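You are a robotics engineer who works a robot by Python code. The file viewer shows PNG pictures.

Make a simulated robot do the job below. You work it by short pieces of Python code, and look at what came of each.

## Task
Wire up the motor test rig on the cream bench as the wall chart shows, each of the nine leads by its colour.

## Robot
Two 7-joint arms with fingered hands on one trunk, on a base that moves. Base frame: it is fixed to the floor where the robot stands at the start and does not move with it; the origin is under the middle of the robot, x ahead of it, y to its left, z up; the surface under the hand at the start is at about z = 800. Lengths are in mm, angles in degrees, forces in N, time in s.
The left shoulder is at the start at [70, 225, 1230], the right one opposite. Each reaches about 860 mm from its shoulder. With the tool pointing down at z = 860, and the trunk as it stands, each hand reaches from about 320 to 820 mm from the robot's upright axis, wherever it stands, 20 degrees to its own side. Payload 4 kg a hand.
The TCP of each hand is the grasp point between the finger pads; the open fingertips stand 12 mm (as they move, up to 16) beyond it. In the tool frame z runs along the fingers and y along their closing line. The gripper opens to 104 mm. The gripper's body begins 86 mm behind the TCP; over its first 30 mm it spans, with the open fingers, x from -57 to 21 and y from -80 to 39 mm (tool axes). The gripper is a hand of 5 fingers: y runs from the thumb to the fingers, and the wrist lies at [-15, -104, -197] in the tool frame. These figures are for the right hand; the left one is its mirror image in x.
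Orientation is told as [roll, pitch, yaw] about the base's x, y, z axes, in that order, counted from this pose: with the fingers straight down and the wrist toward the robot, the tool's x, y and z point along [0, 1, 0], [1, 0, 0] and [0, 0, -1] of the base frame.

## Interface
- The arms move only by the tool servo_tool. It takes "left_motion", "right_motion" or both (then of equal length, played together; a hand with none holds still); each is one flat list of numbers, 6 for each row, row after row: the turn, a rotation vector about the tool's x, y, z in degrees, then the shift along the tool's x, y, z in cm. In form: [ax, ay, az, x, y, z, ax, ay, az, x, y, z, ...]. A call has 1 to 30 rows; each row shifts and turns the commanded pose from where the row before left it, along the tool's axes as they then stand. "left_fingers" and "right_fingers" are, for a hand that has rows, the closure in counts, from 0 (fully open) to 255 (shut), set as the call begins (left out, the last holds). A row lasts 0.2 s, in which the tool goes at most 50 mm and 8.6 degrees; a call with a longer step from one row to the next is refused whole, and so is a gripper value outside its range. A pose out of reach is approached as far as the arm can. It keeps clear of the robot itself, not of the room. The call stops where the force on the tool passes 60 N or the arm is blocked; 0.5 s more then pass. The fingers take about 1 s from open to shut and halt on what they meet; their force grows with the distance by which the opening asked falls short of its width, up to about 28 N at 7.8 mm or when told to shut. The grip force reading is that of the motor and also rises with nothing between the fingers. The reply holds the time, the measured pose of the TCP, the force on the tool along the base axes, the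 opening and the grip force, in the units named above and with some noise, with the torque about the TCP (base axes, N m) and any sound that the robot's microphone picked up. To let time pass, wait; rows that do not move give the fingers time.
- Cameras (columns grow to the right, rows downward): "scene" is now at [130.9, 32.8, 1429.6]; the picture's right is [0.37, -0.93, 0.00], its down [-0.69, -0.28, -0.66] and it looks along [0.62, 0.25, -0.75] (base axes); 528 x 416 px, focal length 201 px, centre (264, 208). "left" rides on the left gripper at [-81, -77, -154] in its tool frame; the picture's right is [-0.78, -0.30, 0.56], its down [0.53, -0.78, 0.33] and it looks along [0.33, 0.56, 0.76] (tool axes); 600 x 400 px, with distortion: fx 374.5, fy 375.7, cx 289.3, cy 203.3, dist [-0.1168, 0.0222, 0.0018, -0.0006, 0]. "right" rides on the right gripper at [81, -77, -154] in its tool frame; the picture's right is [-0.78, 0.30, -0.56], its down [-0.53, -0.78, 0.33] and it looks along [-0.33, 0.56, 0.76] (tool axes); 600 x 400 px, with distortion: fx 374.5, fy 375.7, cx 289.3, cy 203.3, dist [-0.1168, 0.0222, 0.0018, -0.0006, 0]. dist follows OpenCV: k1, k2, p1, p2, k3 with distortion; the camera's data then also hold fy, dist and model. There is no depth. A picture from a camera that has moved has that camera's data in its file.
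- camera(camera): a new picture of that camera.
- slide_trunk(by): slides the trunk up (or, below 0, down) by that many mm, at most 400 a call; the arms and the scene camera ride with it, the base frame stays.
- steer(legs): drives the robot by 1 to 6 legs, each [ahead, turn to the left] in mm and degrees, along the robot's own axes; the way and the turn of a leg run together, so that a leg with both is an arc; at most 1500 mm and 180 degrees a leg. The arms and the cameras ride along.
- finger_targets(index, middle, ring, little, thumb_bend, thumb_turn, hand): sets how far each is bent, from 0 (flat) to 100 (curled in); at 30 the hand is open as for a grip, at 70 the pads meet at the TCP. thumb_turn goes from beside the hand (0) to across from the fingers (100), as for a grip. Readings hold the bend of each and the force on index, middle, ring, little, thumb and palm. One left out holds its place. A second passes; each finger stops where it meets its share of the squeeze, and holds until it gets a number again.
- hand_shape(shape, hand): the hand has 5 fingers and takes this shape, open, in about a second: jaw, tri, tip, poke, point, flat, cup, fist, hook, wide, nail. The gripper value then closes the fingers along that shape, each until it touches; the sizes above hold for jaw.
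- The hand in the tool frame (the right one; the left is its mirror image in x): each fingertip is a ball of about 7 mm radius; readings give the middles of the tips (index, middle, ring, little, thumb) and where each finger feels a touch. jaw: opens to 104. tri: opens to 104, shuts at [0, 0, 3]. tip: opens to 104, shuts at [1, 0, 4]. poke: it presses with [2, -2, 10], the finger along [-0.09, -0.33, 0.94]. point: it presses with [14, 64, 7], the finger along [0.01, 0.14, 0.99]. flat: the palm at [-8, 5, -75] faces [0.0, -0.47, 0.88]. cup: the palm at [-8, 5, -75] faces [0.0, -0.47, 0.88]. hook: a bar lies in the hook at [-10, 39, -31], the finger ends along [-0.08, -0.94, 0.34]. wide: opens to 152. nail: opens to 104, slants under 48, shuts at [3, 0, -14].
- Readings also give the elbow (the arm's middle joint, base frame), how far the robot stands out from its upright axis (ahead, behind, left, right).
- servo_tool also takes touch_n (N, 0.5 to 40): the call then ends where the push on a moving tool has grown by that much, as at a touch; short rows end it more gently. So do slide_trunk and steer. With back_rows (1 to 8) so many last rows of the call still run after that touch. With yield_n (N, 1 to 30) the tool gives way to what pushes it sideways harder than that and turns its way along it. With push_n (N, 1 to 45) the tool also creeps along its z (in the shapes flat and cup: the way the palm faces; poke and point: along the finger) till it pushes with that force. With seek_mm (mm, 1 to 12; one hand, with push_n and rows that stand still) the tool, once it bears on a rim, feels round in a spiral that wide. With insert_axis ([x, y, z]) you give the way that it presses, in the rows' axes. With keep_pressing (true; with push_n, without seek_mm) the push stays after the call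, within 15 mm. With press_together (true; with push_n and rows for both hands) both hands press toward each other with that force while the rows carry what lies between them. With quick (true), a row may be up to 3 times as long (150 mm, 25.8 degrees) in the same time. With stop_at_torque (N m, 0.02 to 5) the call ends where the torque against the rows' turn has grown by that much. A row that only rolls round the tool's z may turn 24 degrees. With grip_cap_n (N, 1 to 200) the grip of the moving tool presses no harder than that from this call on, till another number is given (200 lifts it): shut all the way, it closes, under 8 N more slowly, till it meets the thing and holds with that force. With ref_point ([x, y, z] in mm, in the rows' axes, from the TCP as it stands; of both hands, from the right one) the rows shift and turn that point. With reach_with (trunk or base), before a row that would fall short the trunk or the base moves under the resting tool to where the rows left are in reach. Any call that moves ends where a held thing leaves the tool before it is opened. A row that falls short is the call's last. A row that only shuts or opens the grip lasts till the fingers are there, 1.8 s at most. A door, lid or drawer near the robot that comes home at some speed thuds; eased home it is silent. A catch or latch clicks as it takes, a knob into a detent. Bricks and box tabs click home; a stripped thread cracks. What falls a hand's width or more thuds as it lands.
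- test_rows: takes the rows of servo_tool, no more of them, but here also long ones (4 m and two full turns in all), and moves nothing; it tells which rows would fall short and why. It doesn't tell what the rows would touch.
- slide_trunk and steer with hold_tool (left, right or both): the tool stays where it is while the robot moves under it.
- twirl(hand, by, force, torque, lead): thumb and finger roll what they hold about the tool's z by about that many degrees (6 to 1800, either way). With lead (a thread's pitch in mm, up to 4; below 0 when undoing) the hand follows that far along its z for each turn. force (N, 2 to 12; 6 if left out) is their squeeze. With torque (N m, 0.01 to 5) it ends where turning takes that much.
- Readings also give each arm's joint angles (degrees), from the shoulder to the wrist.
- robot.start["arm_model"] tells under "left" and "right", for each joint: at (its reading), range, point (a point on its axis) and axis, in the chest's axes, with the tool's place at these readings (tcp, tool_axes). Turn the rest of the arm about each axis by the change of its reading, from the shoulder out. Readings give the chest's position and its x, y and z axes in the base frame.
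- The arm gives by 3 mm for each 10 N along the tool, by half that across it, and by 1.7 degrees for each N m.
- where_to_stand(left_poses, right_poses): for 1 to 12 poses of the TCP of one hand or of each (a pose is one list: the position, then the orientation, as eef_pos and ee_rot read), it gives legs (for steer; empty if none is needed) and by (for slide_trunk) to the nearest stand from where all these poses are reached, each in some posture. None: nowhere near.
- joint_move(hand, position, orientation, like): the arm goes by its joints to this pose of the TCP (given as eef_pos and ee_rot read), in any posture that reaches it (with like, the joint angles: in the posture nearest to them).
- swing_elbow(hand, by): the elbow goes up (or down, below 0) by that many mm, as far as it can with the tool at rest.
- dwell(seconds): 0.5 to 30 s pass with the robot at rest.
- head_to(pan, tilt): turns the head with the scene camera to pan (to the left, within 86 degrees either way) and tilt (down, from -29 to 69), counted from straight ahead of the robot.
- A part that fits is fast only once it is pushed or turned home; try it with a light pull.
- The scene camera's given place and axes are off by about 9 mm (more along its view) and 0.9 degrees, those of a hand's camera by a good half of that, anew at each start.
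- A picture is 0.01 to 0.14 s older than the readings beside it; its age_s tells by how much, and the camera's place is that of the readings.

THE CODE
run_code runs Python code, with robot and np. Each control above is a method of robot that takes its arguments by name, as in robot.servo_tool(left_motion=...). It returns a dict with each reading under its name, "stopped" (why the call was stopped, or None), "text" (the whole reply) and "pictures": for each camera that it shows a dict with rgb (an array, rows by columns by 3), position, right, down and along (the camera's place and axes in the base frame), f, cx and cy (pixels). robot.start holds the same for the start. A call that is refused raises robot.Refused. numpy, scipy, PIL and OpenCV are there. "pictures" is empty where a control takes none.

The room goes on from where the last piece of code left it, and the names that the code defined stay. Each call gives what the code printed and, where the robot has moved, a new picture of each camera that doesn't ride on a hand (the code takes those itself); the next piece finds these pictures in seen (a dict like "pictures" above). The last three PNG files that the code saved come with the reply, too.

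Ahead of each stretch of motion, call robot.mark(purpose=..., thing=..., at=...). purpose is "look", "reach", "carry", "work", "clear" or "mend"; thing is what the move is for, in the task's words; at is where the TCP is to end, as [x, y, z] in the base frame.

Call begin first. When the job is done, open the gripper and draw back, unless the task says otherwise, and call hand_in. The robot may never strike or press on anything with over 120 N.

Request:
begin()

```text
The code runs in /workdir/runs/start0.
time: 0.0
left_eef_pos: [379.7, 346.1, 1168.9]
left_ee_rot: [0.1, 0.0, 0.0]
left_ft_force: [-0.4, -0.9, 0.9]
left_ft_torque: [0.01, -0.03, -0.01]
left_finger_gap: 103.6
left_grip_force: 0.1
left_shape: jaw
left_bend: [30.0, 30.0, 30.0, 30.0, 30.0, 97.0]
left_finger forces: [0.1, 0.1, 0.1, 0.1, 0.1, 0.0]
left_fingertips: [[-6.4, 57.9, 3.5], [10.9, 59.6, 4.3], [27.7, 59.9, -0.4], [42.7, 57.2, -19.0], [0.9, -59.6, 1.7]]
left_joint angles: [26.0, 76.1, 14.6, 135.1, 82.5, -101.8, 41.2]
left_elbow: [120.5, 545.7, 1172.7]
right_eef_pos: [374.4, 4.9, 1209.2]
right_ee_rot: [0.0, 0.0, 0.0]
right_ft_force: [0.5, -0.1, -0.1]
right_ft_torque: [0.0, 0.02, 0.02]
right_finger_gap: 103.3
right_grip_force: 0.1
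right_shape: jaw
right_bend: [30.0, 30.0, 30.0, 30.0, 30.0, 97.0]
right_finger forces: [0.0, 0.0, 0.0, 0.1, 0.0, 0.0]
right_fingertips: [[5.6, 58.3, 3.3], [-11.0, 59.3, 4.6], [-28.8, 59.3, -0.1], [-43.2, 57.7, -19.0], [0.3, -59.5, 1.7]]
right_joint angles: [117.3, 17.9, -76.9, 122.8, -92.5, 103.4, -76.5]
right_elbow: [351.9, -310.0, 1381.9]
trunk travel left (down, up): [-725.0, 215.0]
robot x, y, heading: [3.3, 1.1, 0.2]
stands out: [457.0, 270.0, 623.0, 375.0]
chest position: [0.1, -0.6, 1230.0]
chest axes: [[1.0, 0.0, -0.0002], [0.0, 1.0, -0.0002], [0.0002, 0.0002, 1.0]]
head pan, tilt: [22.0, 48.4]
at 0 s; pictures: scene
```

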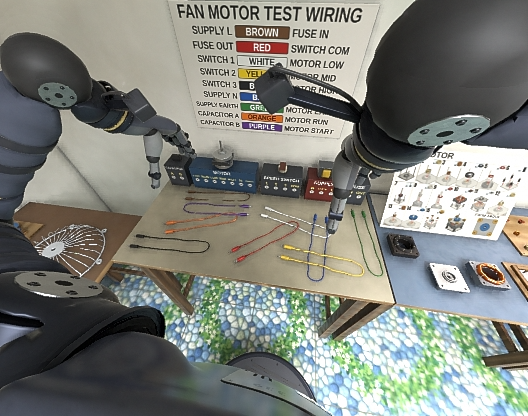

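```python
from PIL import Image
import cv2, json
print({k:(v if k not in('pictures','text') else None) for k,v in robot.start.items()})
def save(p,name,scale=2):
    im=Image.fromarray(p['rgb'])
    if scale!=1: im=im.resize((im.width*scale,im.height*scale),Image.LANCZOS)
    im.save(name)
P={}
for c in ['scene','left','right']:
    r=robot.camera(camera=c)
    p=r['pictures'][c]; P[c]=p
    print(c,{k:v for k,v in p.items() if k!='rgb'})
    save(p,c+'.png',3 if c=='scene' else 2)
```

```text
{'stopped': None, 'text': None, 'time': 0.0, 'left_eef_pos': [379.7, 346.1, 1168.9], 'left_ee_rot': [0.1, 0.0, 0.0], 'left_ft_force': [-0.4, -0.9, 0.9], 'left_ft_torque': [0.01, -0.03, -0.01], 'left_finger_gap': 103.6, 'left_grip_force': 0.1, 'left_shape': 'jaw', 'left_bend': [30.0, 30.0, 30.0, 30.0, 30.0, 97.0], 'left_finger forces': [0.1, 0.1, 0.1, 0.1, 0.1, 0.0], 'left_fingertips': [[-6.4, 57.9, 3.5], [10.9, 59.6, 4.3], [27.7, 59.9, -0.4], [42.7, 57.2, -19.0], [0.9, -59.6, 1.7]], 'left_joint angles': [26.0, 76.1, 14.6, 135.1, 82.5, -101.8, 41.2], 'left_elbow': [120.5, 545.7, 1172.7], 'right_eef_pos': [374.4, 4.9, 1209.2], 'right_ee_rot': [0.0, 0.0, 0.0], 'right_ft_force': [0.5, -0.1, -0.1], 'right_ft_torque': [0.0, 0.02, 0.02], 'right_finger_gap': 103.3, 'right_grip_force': 0.1, 'right_shape': 'jaw', 'right_bend': [30.0, 30.0, 30.0, 30.0, 30.0, 97.0], 'right_finger forces': [0.0, 0.0, 0.0, 0.1, 0.0, 0.0], 'right_fingertips': [[5.6, 58.3, 3.3], [-11.0, 59.3, 4.6], [-28.8, 59.3, -0.1], [-43.2, 57.7, -19.0], [0.3, -59.5, 1.7]], 'right_joint angles': [117.3, 17.9, -76.9, 122.8, -92.5, 103.4, -76.5], 'right_elbow': [351.9, -310.0, 1381.9], 'trunk travel left (down, up)': [-725.0, 215.0], 'robot x, y, heading': [3.3, 1.1, 0.2], 'stands out': [457.0, 270.0, 623.0, 375.0], 'chest position':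 [0.1, -0.6, 1230.0], 'chest axes': [[1.0, 0.0, -0.0002], [0.0, 1.0, -0.0002], [0.0002, 0.0002, 1.0]], 'head pan, tilt': [22.0, 48.4], 'pictures': None, 'arm_model': {'left': {'at': [25.95, 76.12, 14.56, 135.08, 82.48, -101.82, 41.23], 'range': [[-66.0, 170.0], [-23.0, 147.0], [-147.0, 147.0], [2.0, 144.0], [-164.0, 164.0], [-115.0, 115.0], [-172.0, 172.0]], 'point': [[69.8, 154.8, 0.1], [69.8, 224.8, 0.1], [80.2, 320.9, -21.2], [119.7, 546.4, -58.1], [178.1, 497.0, 8.1], [276.1, 361.0, 136.0], [309.2, 361.0, 92.1]], 'axis': [[0.0, -1.0, -0.0002], [0.8991, -0.0001, 0.4378], [-0.105, -0.9708, 0.2155], [0.6373, -0.2321, -0.7348], [-0.4647, 0.6449, -0.6067], [-0.5261, -0.7523, -0.3967], [-0.602, -0.0001, 0.7985]], 'slides': [False, False, False, False, False, False, False], 'tcp': [380.6, 346.0, -61.2], 'tool_axes': [[-0.0003, 1.0, -0.0001], [1.0, 0.0003, 0.0002], [0.0002, -0.0001, -1.0]]}, 'right': {'at': [117.27, 17.93, -76.92, 122.81, -92.46, 103.42, -76.46], 'range': [[-66.0, 170.0], [-23.0, 147.0], [-147.0, 147.0], [2.0, 144.0], [-164.0, 164.0], [-115.0, 115.0], [-172.0, 172.0]], 'point': [[69.8, -155.2, 0.1], [69.8, -225.2, 0.0], [153.5, -255.7, 43.2], [352.1, -308.3, 150.7], [336.2, -209.6, 166.5], [268.5, -10.2, 176.7], [301.6, -10.2, 132.7]], 'axis': [[0.0, -1.0, -0.0002], [0.4582, 0.0001, -0.8888], [0.8457, -0.3078, 0.436], [-0.5083, -0.2154, 0.8338], [-0.3215, 0.9457, 0.0484], [-0.7764, -0.234, -0.5851], [0.6018, 0.0001, -0.7986]], 'slides': [False, False, False, False, False, False, False], 'tcp': [372.9, 4.8, -20.6], 'tool_axes': [[0.0001, 1.0, 0.0002], [1.0, -0.0001, 0.0], [0.0, 0.0002, -1.0]]}}}
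scene {'position': array([ 130.9,   32.8, 1429.6]), 'right': array([ 3.745e-01, -9.272e-01,  1.000e-04]), 'down': array([-0.6934, -0.2801, -0.6639]), 'along': array([ 0.6156,  0.2486, -0.7478]), 'f': 201.2, 'cx': 264.0, 'cy': 208.0, 'age_s': 0.047}
left {'position': array([ 305. ,  264.5, 1323.6]), 'right': array([-0.2979, -0.7761, -0.5557]), 'down': array([-0.777 ,  0.5354, -0.3312]), 'along': array([ 0.5546,  0.3331, -0.7625]), 'f': 374.5, 'cx': 289.3, 'cy': 203.3, 'fy': 375.7, 'dist': array([-0.1168,  0.0222,  0.0018, -0.0006,  0.    ]), 'model': 'radial', 'age_s': 0.045}
right {'position': array([ 296.2,   86.6, 1363.2]), 'right': array([ 0.2961, -0.7753,  0.5579]), 'down': array([-0.7774, -0.5351, -0.3308]), 'along': array([ 0.5549, -0.3358, -0.7611]), 'f': 374.5, 'cx': 289.3, 'cy': 203.3, 'fy': 375.7, 'dist': array([-0.1168,  0.0222,  0.0018, -0.0006,  0.    ]), 'model': 'radial', 'age_s': 0.025}
at 0 s; pictures: scene.png, left.png, right.png
```

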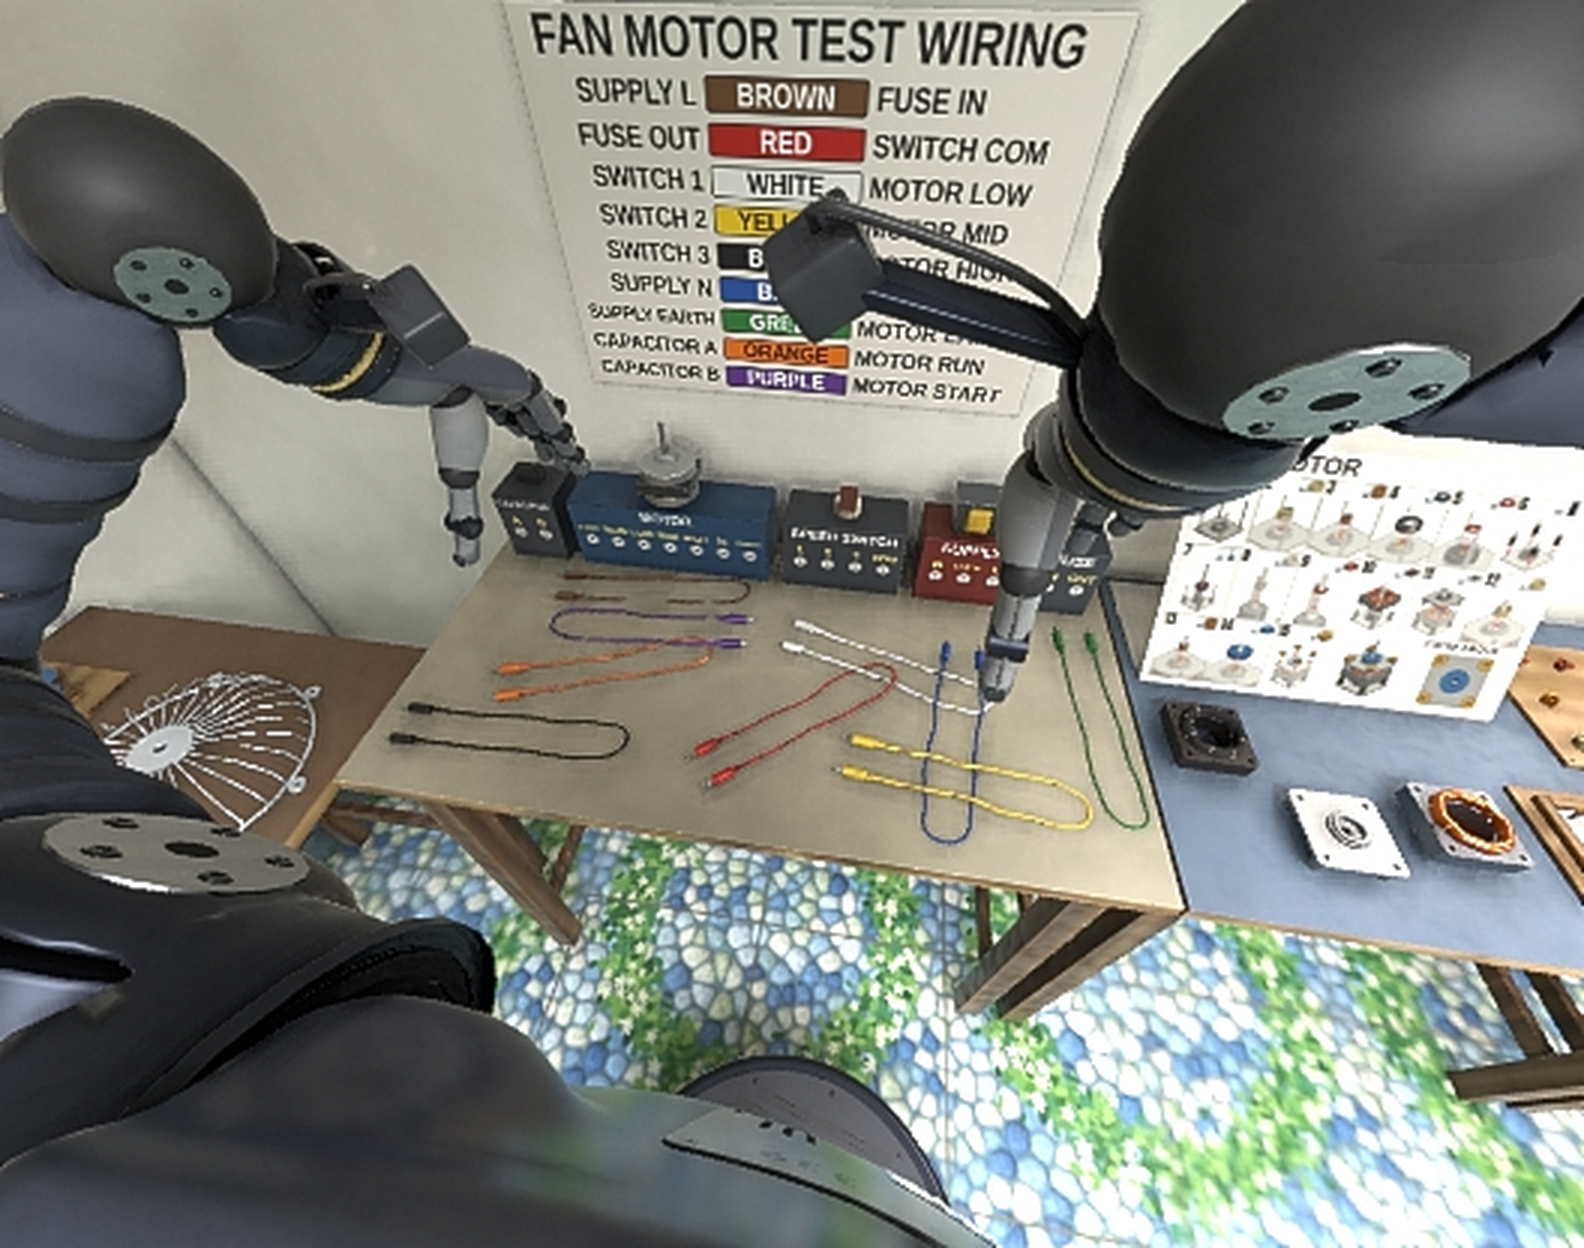

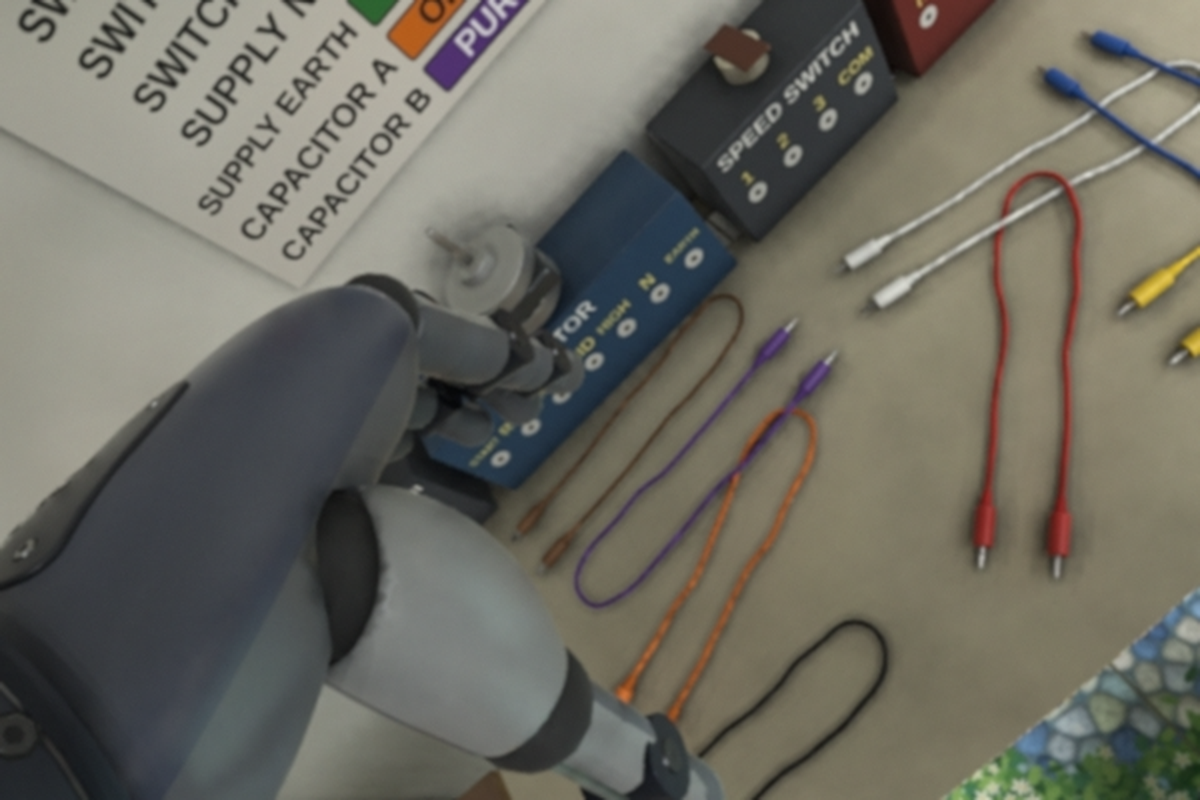

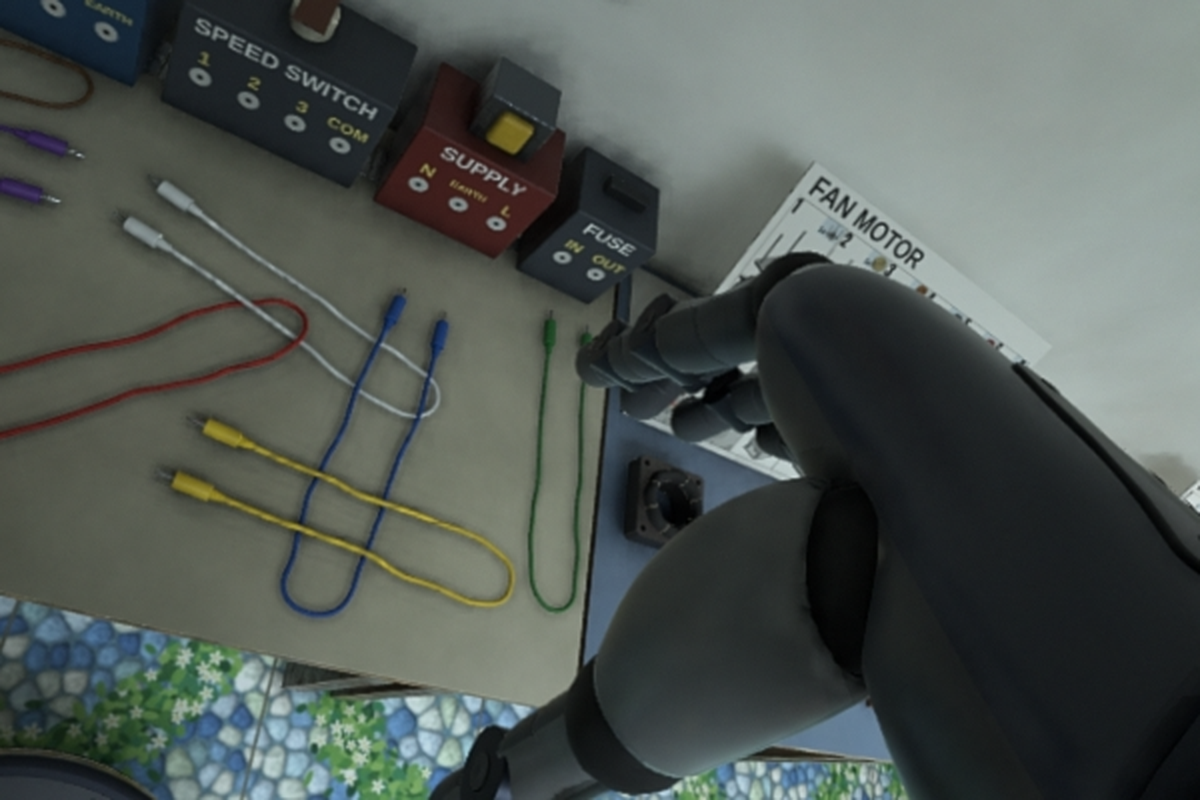

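```python
from scipy.spatial.transform import Rotation as Rot
from scipy.optimize import least_squares
np.set_printoptions(precision=2,suppress=True,linewidth=150)
def Kd(p):
    K=np.array([[p['f'],0,p['cx']],[0,p.get('fy',p['f']),p['cy']],[0,0,1.]])
    d=np.array(p.get('dist',np.zeros(5)),float)
    return K,d
def Rc(p):
    M=np.array([p['right'],p['down'],p['along']],float).T
    U,S,Vt=np.linalg.svd(M); return U@Vt
def ray(p,uv):
    K,d=Kd(p)
    n=cv2.undistortPointsIter(np.array(uv,float).reshape(-1,1,2),K,d,None,None,(3,50,1e-9)).reshape(-1,2)
    v=np.c_[n,np.ones(len(n))]@Rc(p).T
    v/=np.linalg.norm(v,axis=1)[:,None]
    return v if np.ndim(uv)>1 else v[0]
def proj(p,X):
    K,d=Kd(p); X=np.array(X,float)
    Xc=(X.reshape(-1,3)-p['position'])@Rc(p)
    uv,_=cv2.projectPoints(Xc,np.zeros(3),np.zeros(3),K,d)
    uv=uv.reshape(-1,2)
    return uv if X.ndim>1 else uv[0]
def onz(p,uv,z):
    v=ray(p,uv); o=p['position']
    if v.ndim==1: return o+v*(z-o[2])/v[2]
    return o+v*((z-o[2])/v[:,2])[:,None]
def tri(obs):
    A=np.zeros((3,3));b=np.zeros(3)
    for p,uv in obs:
        v=ray(p,uv);M=np.eye(3)-np.outer(v,v);A+=M;b+=M@p['position']
    X=np.linalg.solve(A,b)
    return X,[float(np.round(np.linalg.norm(np.cross(X-p['position'],ray(p,uv))),1)) for p,uv in obs]
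def crop(p,box,s,name,grid=True,gain=1.0,marks=None):
    x0,y0,x1,y1=box
    im=np.clip(p['rgb'].astype(float)*gain,0,255).astype(np.uint8)
    M=np.array([[s,0,-x0*s],[0,s,-y0*s]],float)
    out=cv2.warpAffine(im,M,(int((x1-x0)*s),int((y1-y0)*s)),flags=cv2.INTER_CUBIC)
    if grid:
        st=10 if s>=5 else 20 if s>=2.5 else 50
        for x in range(int(np.ceil(x0/st))*st,int(x1),st):
            cv2.line(out,(int((x-x0)*s),0),(int((x-x0)*s),10),(255,255,0),1);cv2.putText(out,str(x),(int((x-x0)*s)+2,20),0,0.4,(255,255,0),1)
        for y in range(int(np.ceil(y0/st))*st,int(y1),st):
            cv2.line(out,(0,int((y-y0)*s)),(10,int((y-y0)*s)),(255,255,0),1);cv2.putText(out,str(y),(12,int((y-y0)*s)+4),0,0.4,(255,255,0),1)
    if marks is not None:
        for m in marks:
            cv2.drawMarker(out,(int(round((m[0]-x0)*s)),int(round((m[1]-y0)*s))),(255,0,255),cv2.MARKER_CROSS,9,1)
    if name: Image.fromarray(out).save(name)
    return out
P0=dict(P)
crop(P['scene'],(150,130,390,230),6,'a.png')
crop(P['left'],(200,0,500,260),4,'b.png',gain=1.3)
crop(P['right'],(0,0,340,170),4,'c.png',gain=1.6)
```

```text
at 0 s; pictures: a.png, b.png, c.png
```

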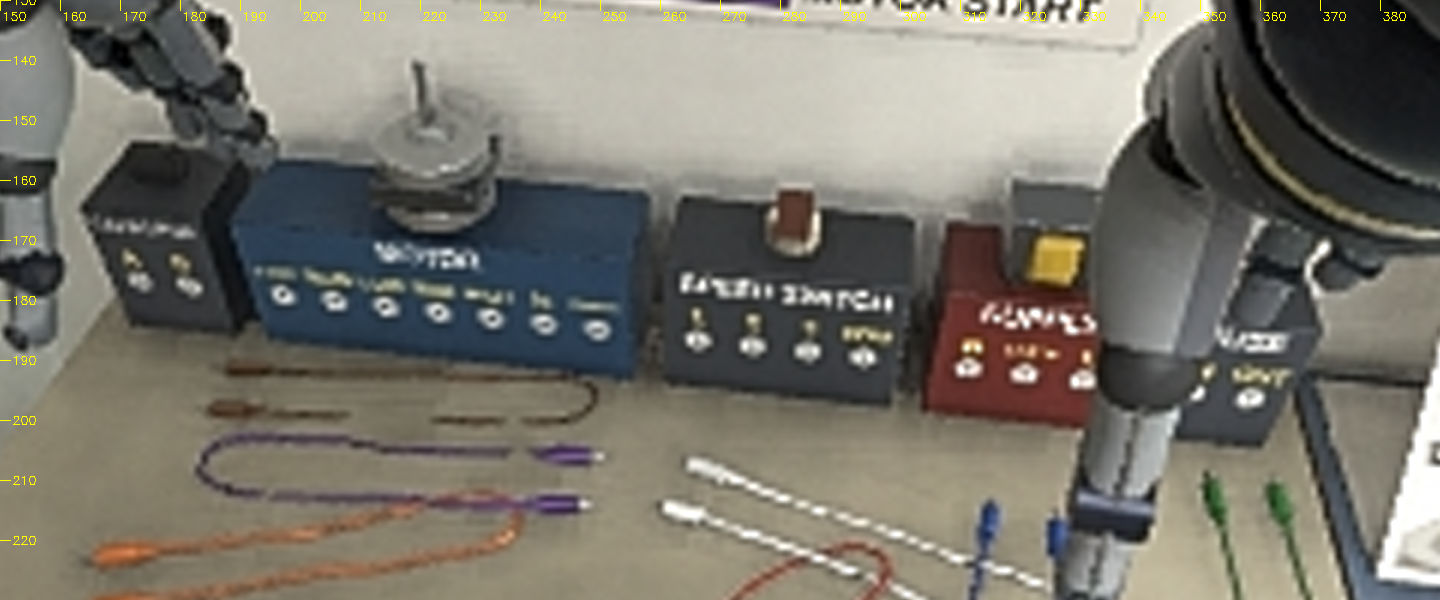

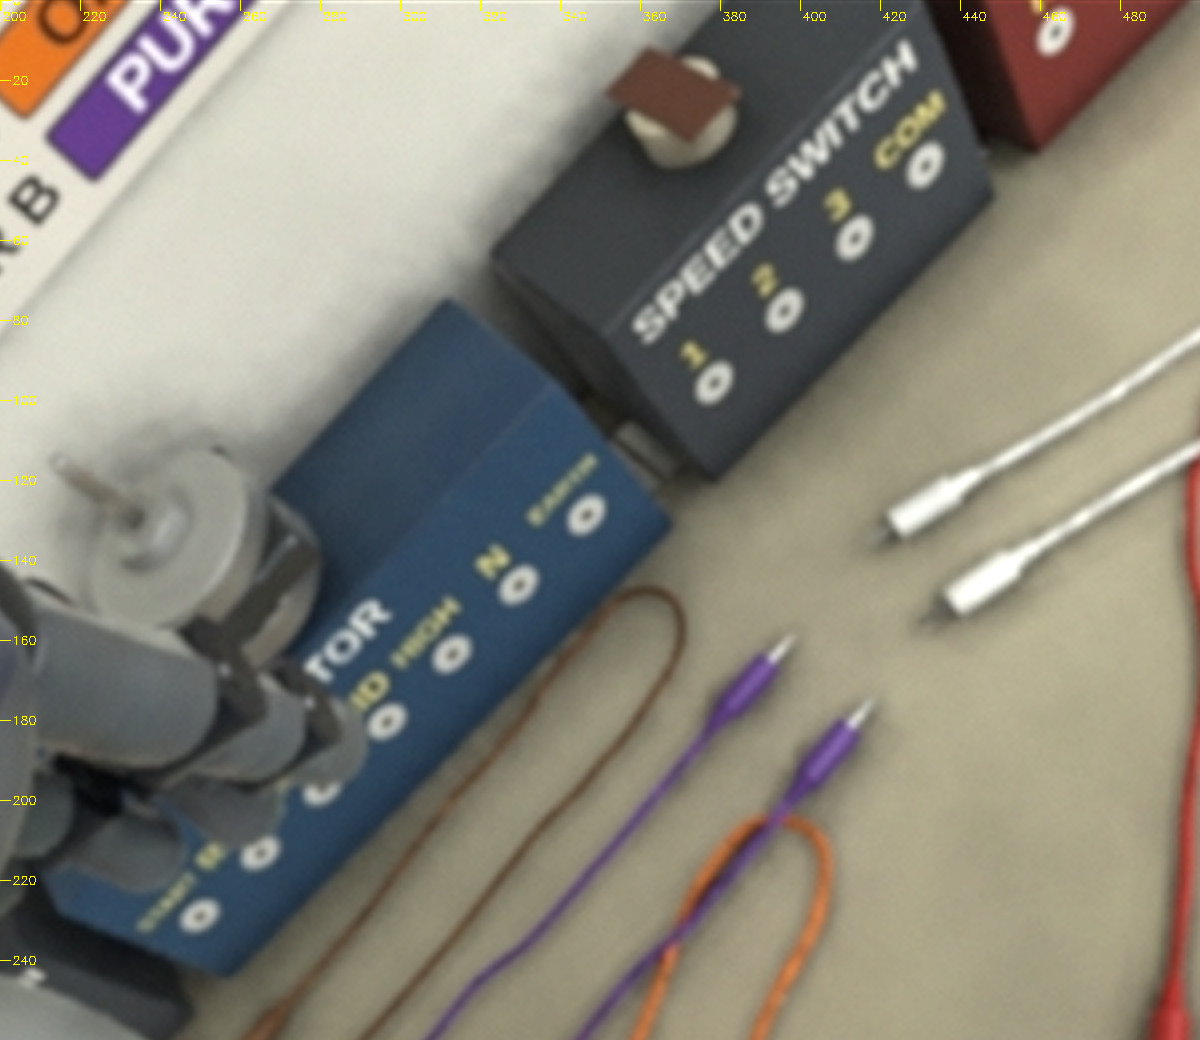

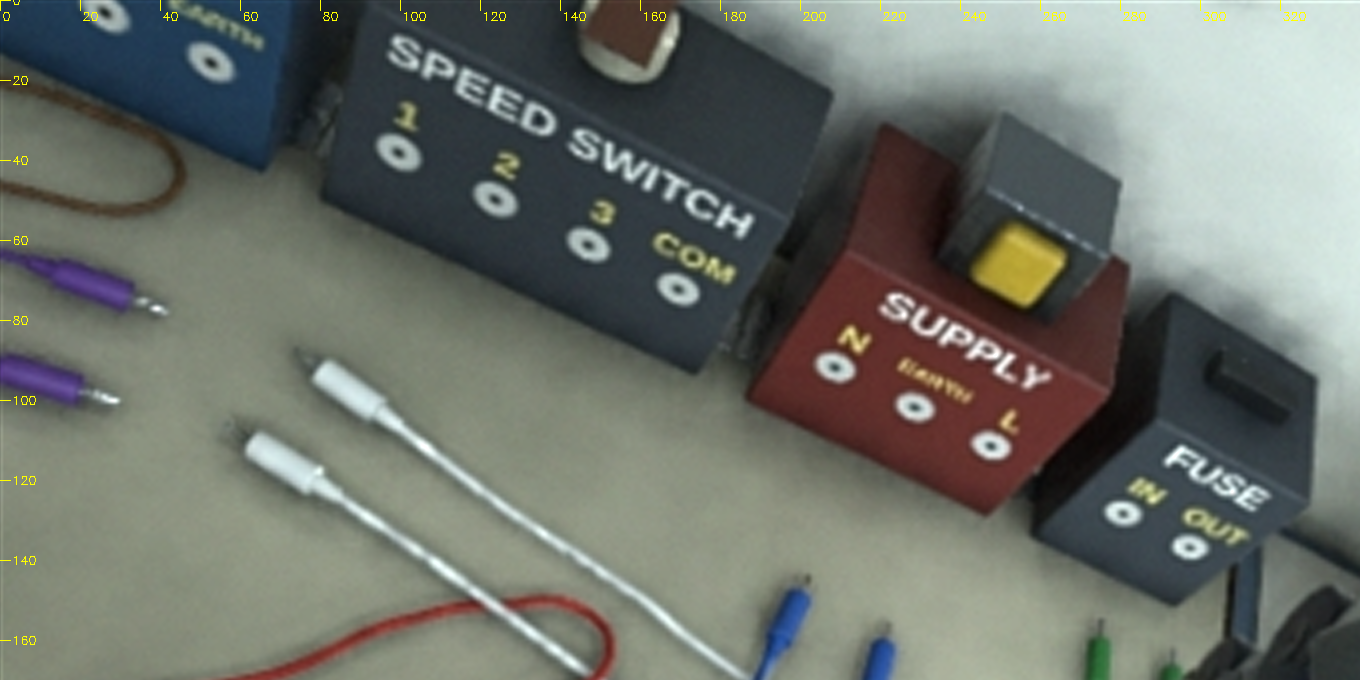

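```python
def blob(p,uv,r=4,it=3):
    g=p['rgb'].astype(float).min(axis=2)
    u,v=uv
    for _ in range(it):
        x0,y0=int(round(u)),int(round(v)); R=int(np.ceil(r))+1
        ys,xs=np.mgrid[max(y0-R,0):min(y0+R+1,g.shape[0]),max(x0-R,0):min(x0+R+1,g.shape[1])]
        w=g[ys,xs]; m=(xs-u)**2+(ys-v)**2<=r*r
        lo,hi=np.percentile(w[m],10),w[m].max()
        w=np.clip((w-lo)/(hi-lo)-0.3,0,0.4)*m
        u,v=(w*xs).sum()/w.sum(),(w*ys).sum()/w.sum()
    return np.array([u,v])
names=['CA','CB','START','RUN','LOW','MID','HIGH','MN','ME','S1','S2','S3','COM','SN','SE','SL','FIN','FOUT']
sc={'CA':(141,280),'CB':(190,286),'START':(283,294),'RUN':(334,300),'LOW':(386,306),'MID':(438,312),'HIGH':(490,317),'MN':(543,323),'ME':(597,329),'S1':(698,339),'S2':(753,345),'S3':(807,351),'COM':(862,357),'SN':(968,367),'SE':(1024,373),'FOUT':(1250,397)}
le={'START':(199,915),'RUN':(259,852),'MID':(386,721),'HIGH':(451,653),'MN':(517,584),'ME':(586,514),'S1':(714,383),'S2':(784,311),'S3':(854,238),'COM':(925,165),'SN':(1053,33)}
ri={'ME':(211,62),'S1':(399,152),'S2':(495,199),'S3':(588,244),'COM':(678,289),'SN':(835,367),'SE':(915,407),'SL':(991,445),'FIN':(1123,513),'FOUT':(1190,546)}
O0={'scene':{k:blob(P0['scene'],(150+v[0]/6,130+v[1]/6),2.8) for k,v in sc.items()},
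'left':{k:blob(P0['left'],(200+v[0]/4,v[1]/4),6.5) for k,v in le.items()},
'right':{k:blob(P0['right'],(v[0]/4,v[1]/4),6.5) for k,v in ri.items()}}
for n in names:
    ob=[(P0[c],O0[c][n]) for c in O0 if n in O0[c]]
    if len(ob)>1: print(n,tri(ob), tri(ob[1:]) if len(ob)==3 else '')
# box corners
L=lambda x,y:(P0['left'],(200+x/4,y/4)); R_=lambda x,y:(P0['right'],(x/4,y/4))
print('sw bottom left',tri([L(714,480),R_(322,198)]))
print('sw bottom right',tri([L(996,192),R_(694,375)]))
print('motor bottom right',tri([L(673,520),R_(262,170)]))
print('supply bottom left',tri([L(1035,153),R_(747,397)]))
print('sw top right',tri([L(925,-8),R_(790,218)]))
print('purple tip1',tri([L(793,637),R_(168,312)]))
print('purple tip2',tri([L(871,702),R_(119,402)]))
print('white body front1',tri([L(894,526),R_(319,369)]))
print('white body front2',tri([L(950,606),R_(250,442)]))
crop(P0['left'],(380,0,600,320),4,'b.png',gain=1.3)
crop(P0['right'],(40,130,340,330),4,'c.png',gain=1.6)
```

```text
START (array([641.47, 549.32, 865.31]), [0.0, 0.0]) 
RUN (array([651.78, 513.49, 863.33]), [0.1, 0.1]) 
MID (array([672.03, 440.21, 860.53]), [0.1, 0.1]) 
HIGH (array([680.08, 402.45, 861.11]), [0.4, 0.4]) 
MN (array([689.24, 365.01, 860.54]), [0.4, 0.4]) 
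ME (array([685.77, 325.79, 875.6 ]), [5.6, 0.4, 5.9]) (array([673.14, 323.31, 892.6 ]), [1.3, 1.3])
S1 (array([705.46, 258.76, 871.62]), [5.4, 0.7, 6.0]) (array([692.13, 258.41, 888.71]), [1.3, 1.3])
S2 (array([714.94, 222.01, 870.92]), [4.9, 0.9, 5.7]) (array([701.89, 222.74, 887.33]), [1.4, 1.4])
S3 (array([724.4 , 185.32, 870.14]), [4.5, 1.1, 5.4]) (array([711.98, 186.95, 885.72]), [1.4, 1.4])
COM (array([733.43, 148.54, 869.97]), [4.0, 1.2, 4.9]) (array([721.96, 150.92, 884.19]), [1.3, 1.3])
SN (array([752.74,  79.27, 867.11]), [3.8, 1.3, 4.9]) (array([740.35,  83.63, 881.59]), [1.4, 1.4])
SE (array([810.29,  41.81, 819.32]), [0.5, 0.5]) 
FOUT (array([ 840.88, -113.06,  825.46]), [1.1, 1.1]) 
sw bottom left (array([684.88, 279.11, 849.63]), [0.7, 0.7])
sw bottom right (array([724.13, 129.13, 844.89]), [0.4, 0.4])
motor bottom right (array([677.64, 300.38, 852.69]), [0.4, 0.4])
supply bottom left (array([735.22, 106.56, 838.83]), [1.3, 1.3])
sw top right (array([724.7 , 128.11, 949.05]), [1.4, 1.4])
purple tip1 (array([605.3 , 286.41, 848.58]), [0.7, 0.7])
purple tip2 (array([565.55, 275.96, 847.97]), [0.3, 0.3])
white body front1 (array([619.68, 235.32, 850.08]), [0.6, 0.6])
white body front2 (array([580.82, 235.86, 847.17]), [0.3, 0.3])
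at 0 s; pictures: b.png, c.png
```

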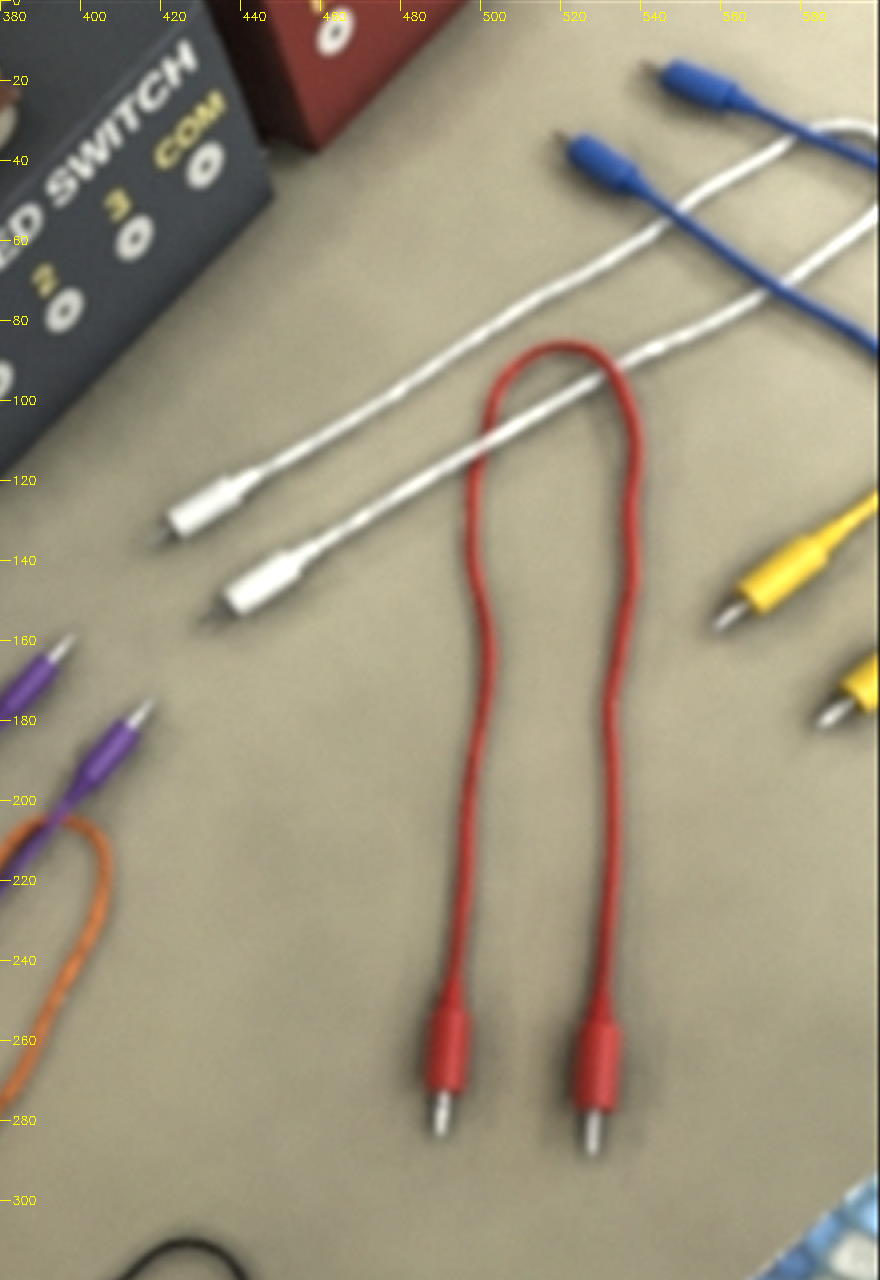

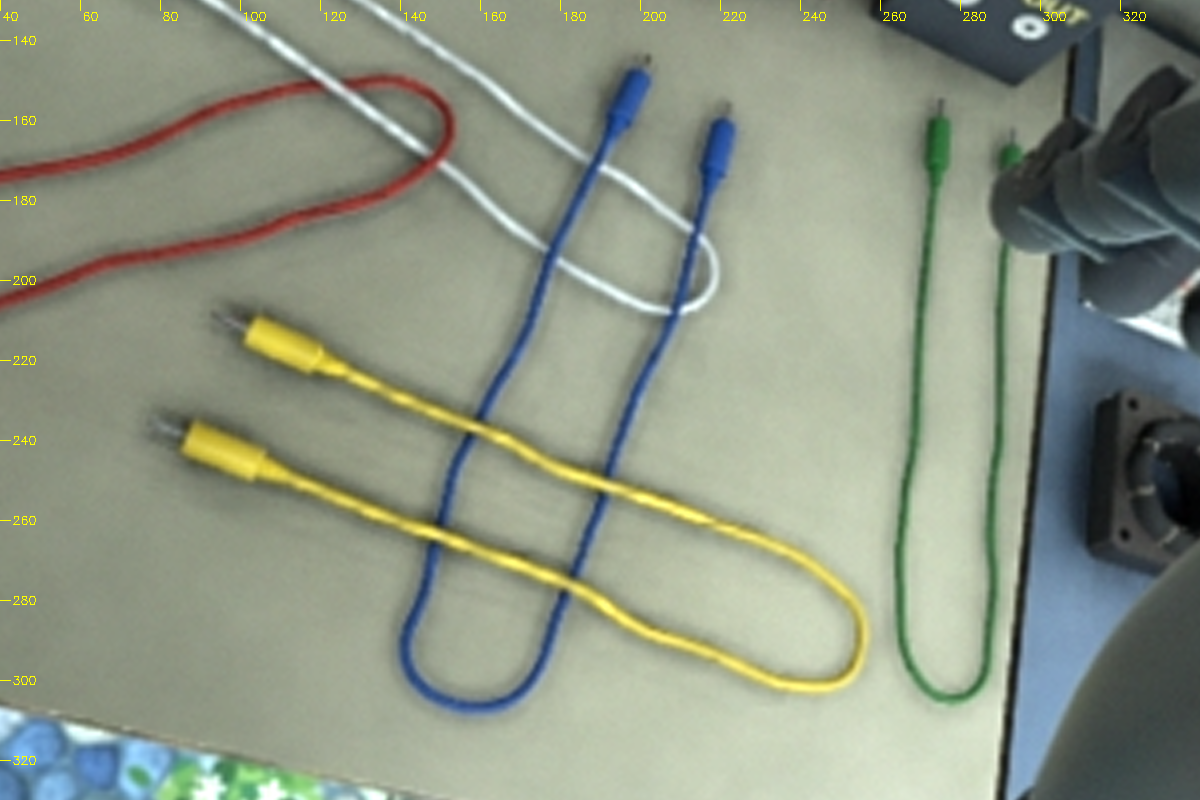

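```python
r=robot.camera(camera='right'); print(r.keys()); print(r['text'])
ps=[];
for i in range(8):
    r=robot.camera(camera='right'); p=r['pictures']['right']
    ps.append(np.r_[p['position'],p['along']*1000,p['right']*1000])
print(np.array(ps))
r=robot.test_rows(right_motion=[0,0,0,0,0,1]); print(r)
```

```text
dict_keys(['stopped', 'text', 'taken', 'pictures'])
taken
[[ 296.2   86.6 1363.2  554.9 -335.8 -761.1  296.1 -775.3  557.9]
 [ 296.2   86.6 1363.2  554.9 -335.8 -761.1  296.1 -775.3  557.9]
 [ 296.2   86.6 1363.2  554.9 -335.8 -761.1  296.1 -775.3  557.9]
 [ 296.2   86.6 1363.2  554.9 -335.8 -761.1  296.1 -775.3  557.9]
 [ 296.2   86.6 1363.2  554.9 -335.8 -761.1  296.1 -775.3  557.9]
 [ 296.2   86.6 1363.2  554.9 -335.8 -761.1  296.1 -775.3  557.9]
 [ 296.2   86.6 1363.2  554.9 -335.8 -761.1  296.1 -775.3  557.9]
 [ 296.2   86.6 1363.2  554.9 -335.8 -761.1  296.1 -775.3  557.9]]
{'stopped': None, 'text': 'every row is in reach\nright fingertips at the last pose, as now bent (base frame): [[431.0, 11.0, 1196.0], [432.0, -6.0, 1195.0], [432.0, -23.0, 1199.0], [430.0, -38.0, 1218.0], [314.0, 5.0, 1197.0]]', 'every row is in reach': '', 'right fingertips at the last pose, as now bent (base frame)': [[431.0, 11.0, 1196.0], [432.0, -6.0, 1195.0], [432.0, -23.0, 1199.0], [430.0, -38.0, 1218.0], [314.0, 5.0, 1197.0]], 'pictures': {}}
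at 0 s; pictures: scene
```

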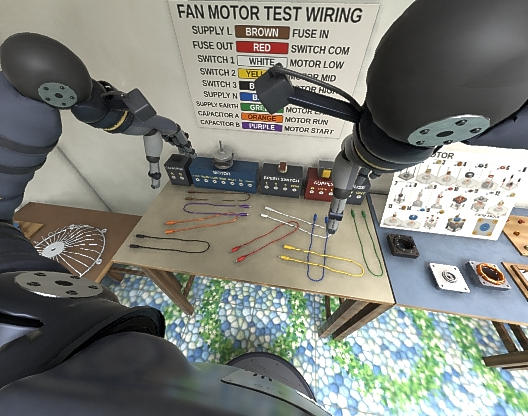

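```python
def shot(c,n=4):
    acc=None
    for i in range(n):
        p=robot.camera(camera=c)['pictures'][c]
        acc=p['rgb'].astype(float) if acc is None else acc+p['rgb']
    p=dict(p); p['rgbf']=acc/n; p['rgb']=np.clip(acc/n+0.5,0,255).astype(np.uint8); p['cam']=c
    return p
P0={c:shot(c,6) for c in ['scene','left','right']}
crop(P0['scene'],(105,175,265,285),9,'a.png')
crop(P0['scene'],(250,190,410,310),9,'b.png')
crop(P0['left'],(230,230,480,400),5,'c.png',gain=1.3)
```

```text
at 0 s; pictures: a.png, b.png, c.png
```

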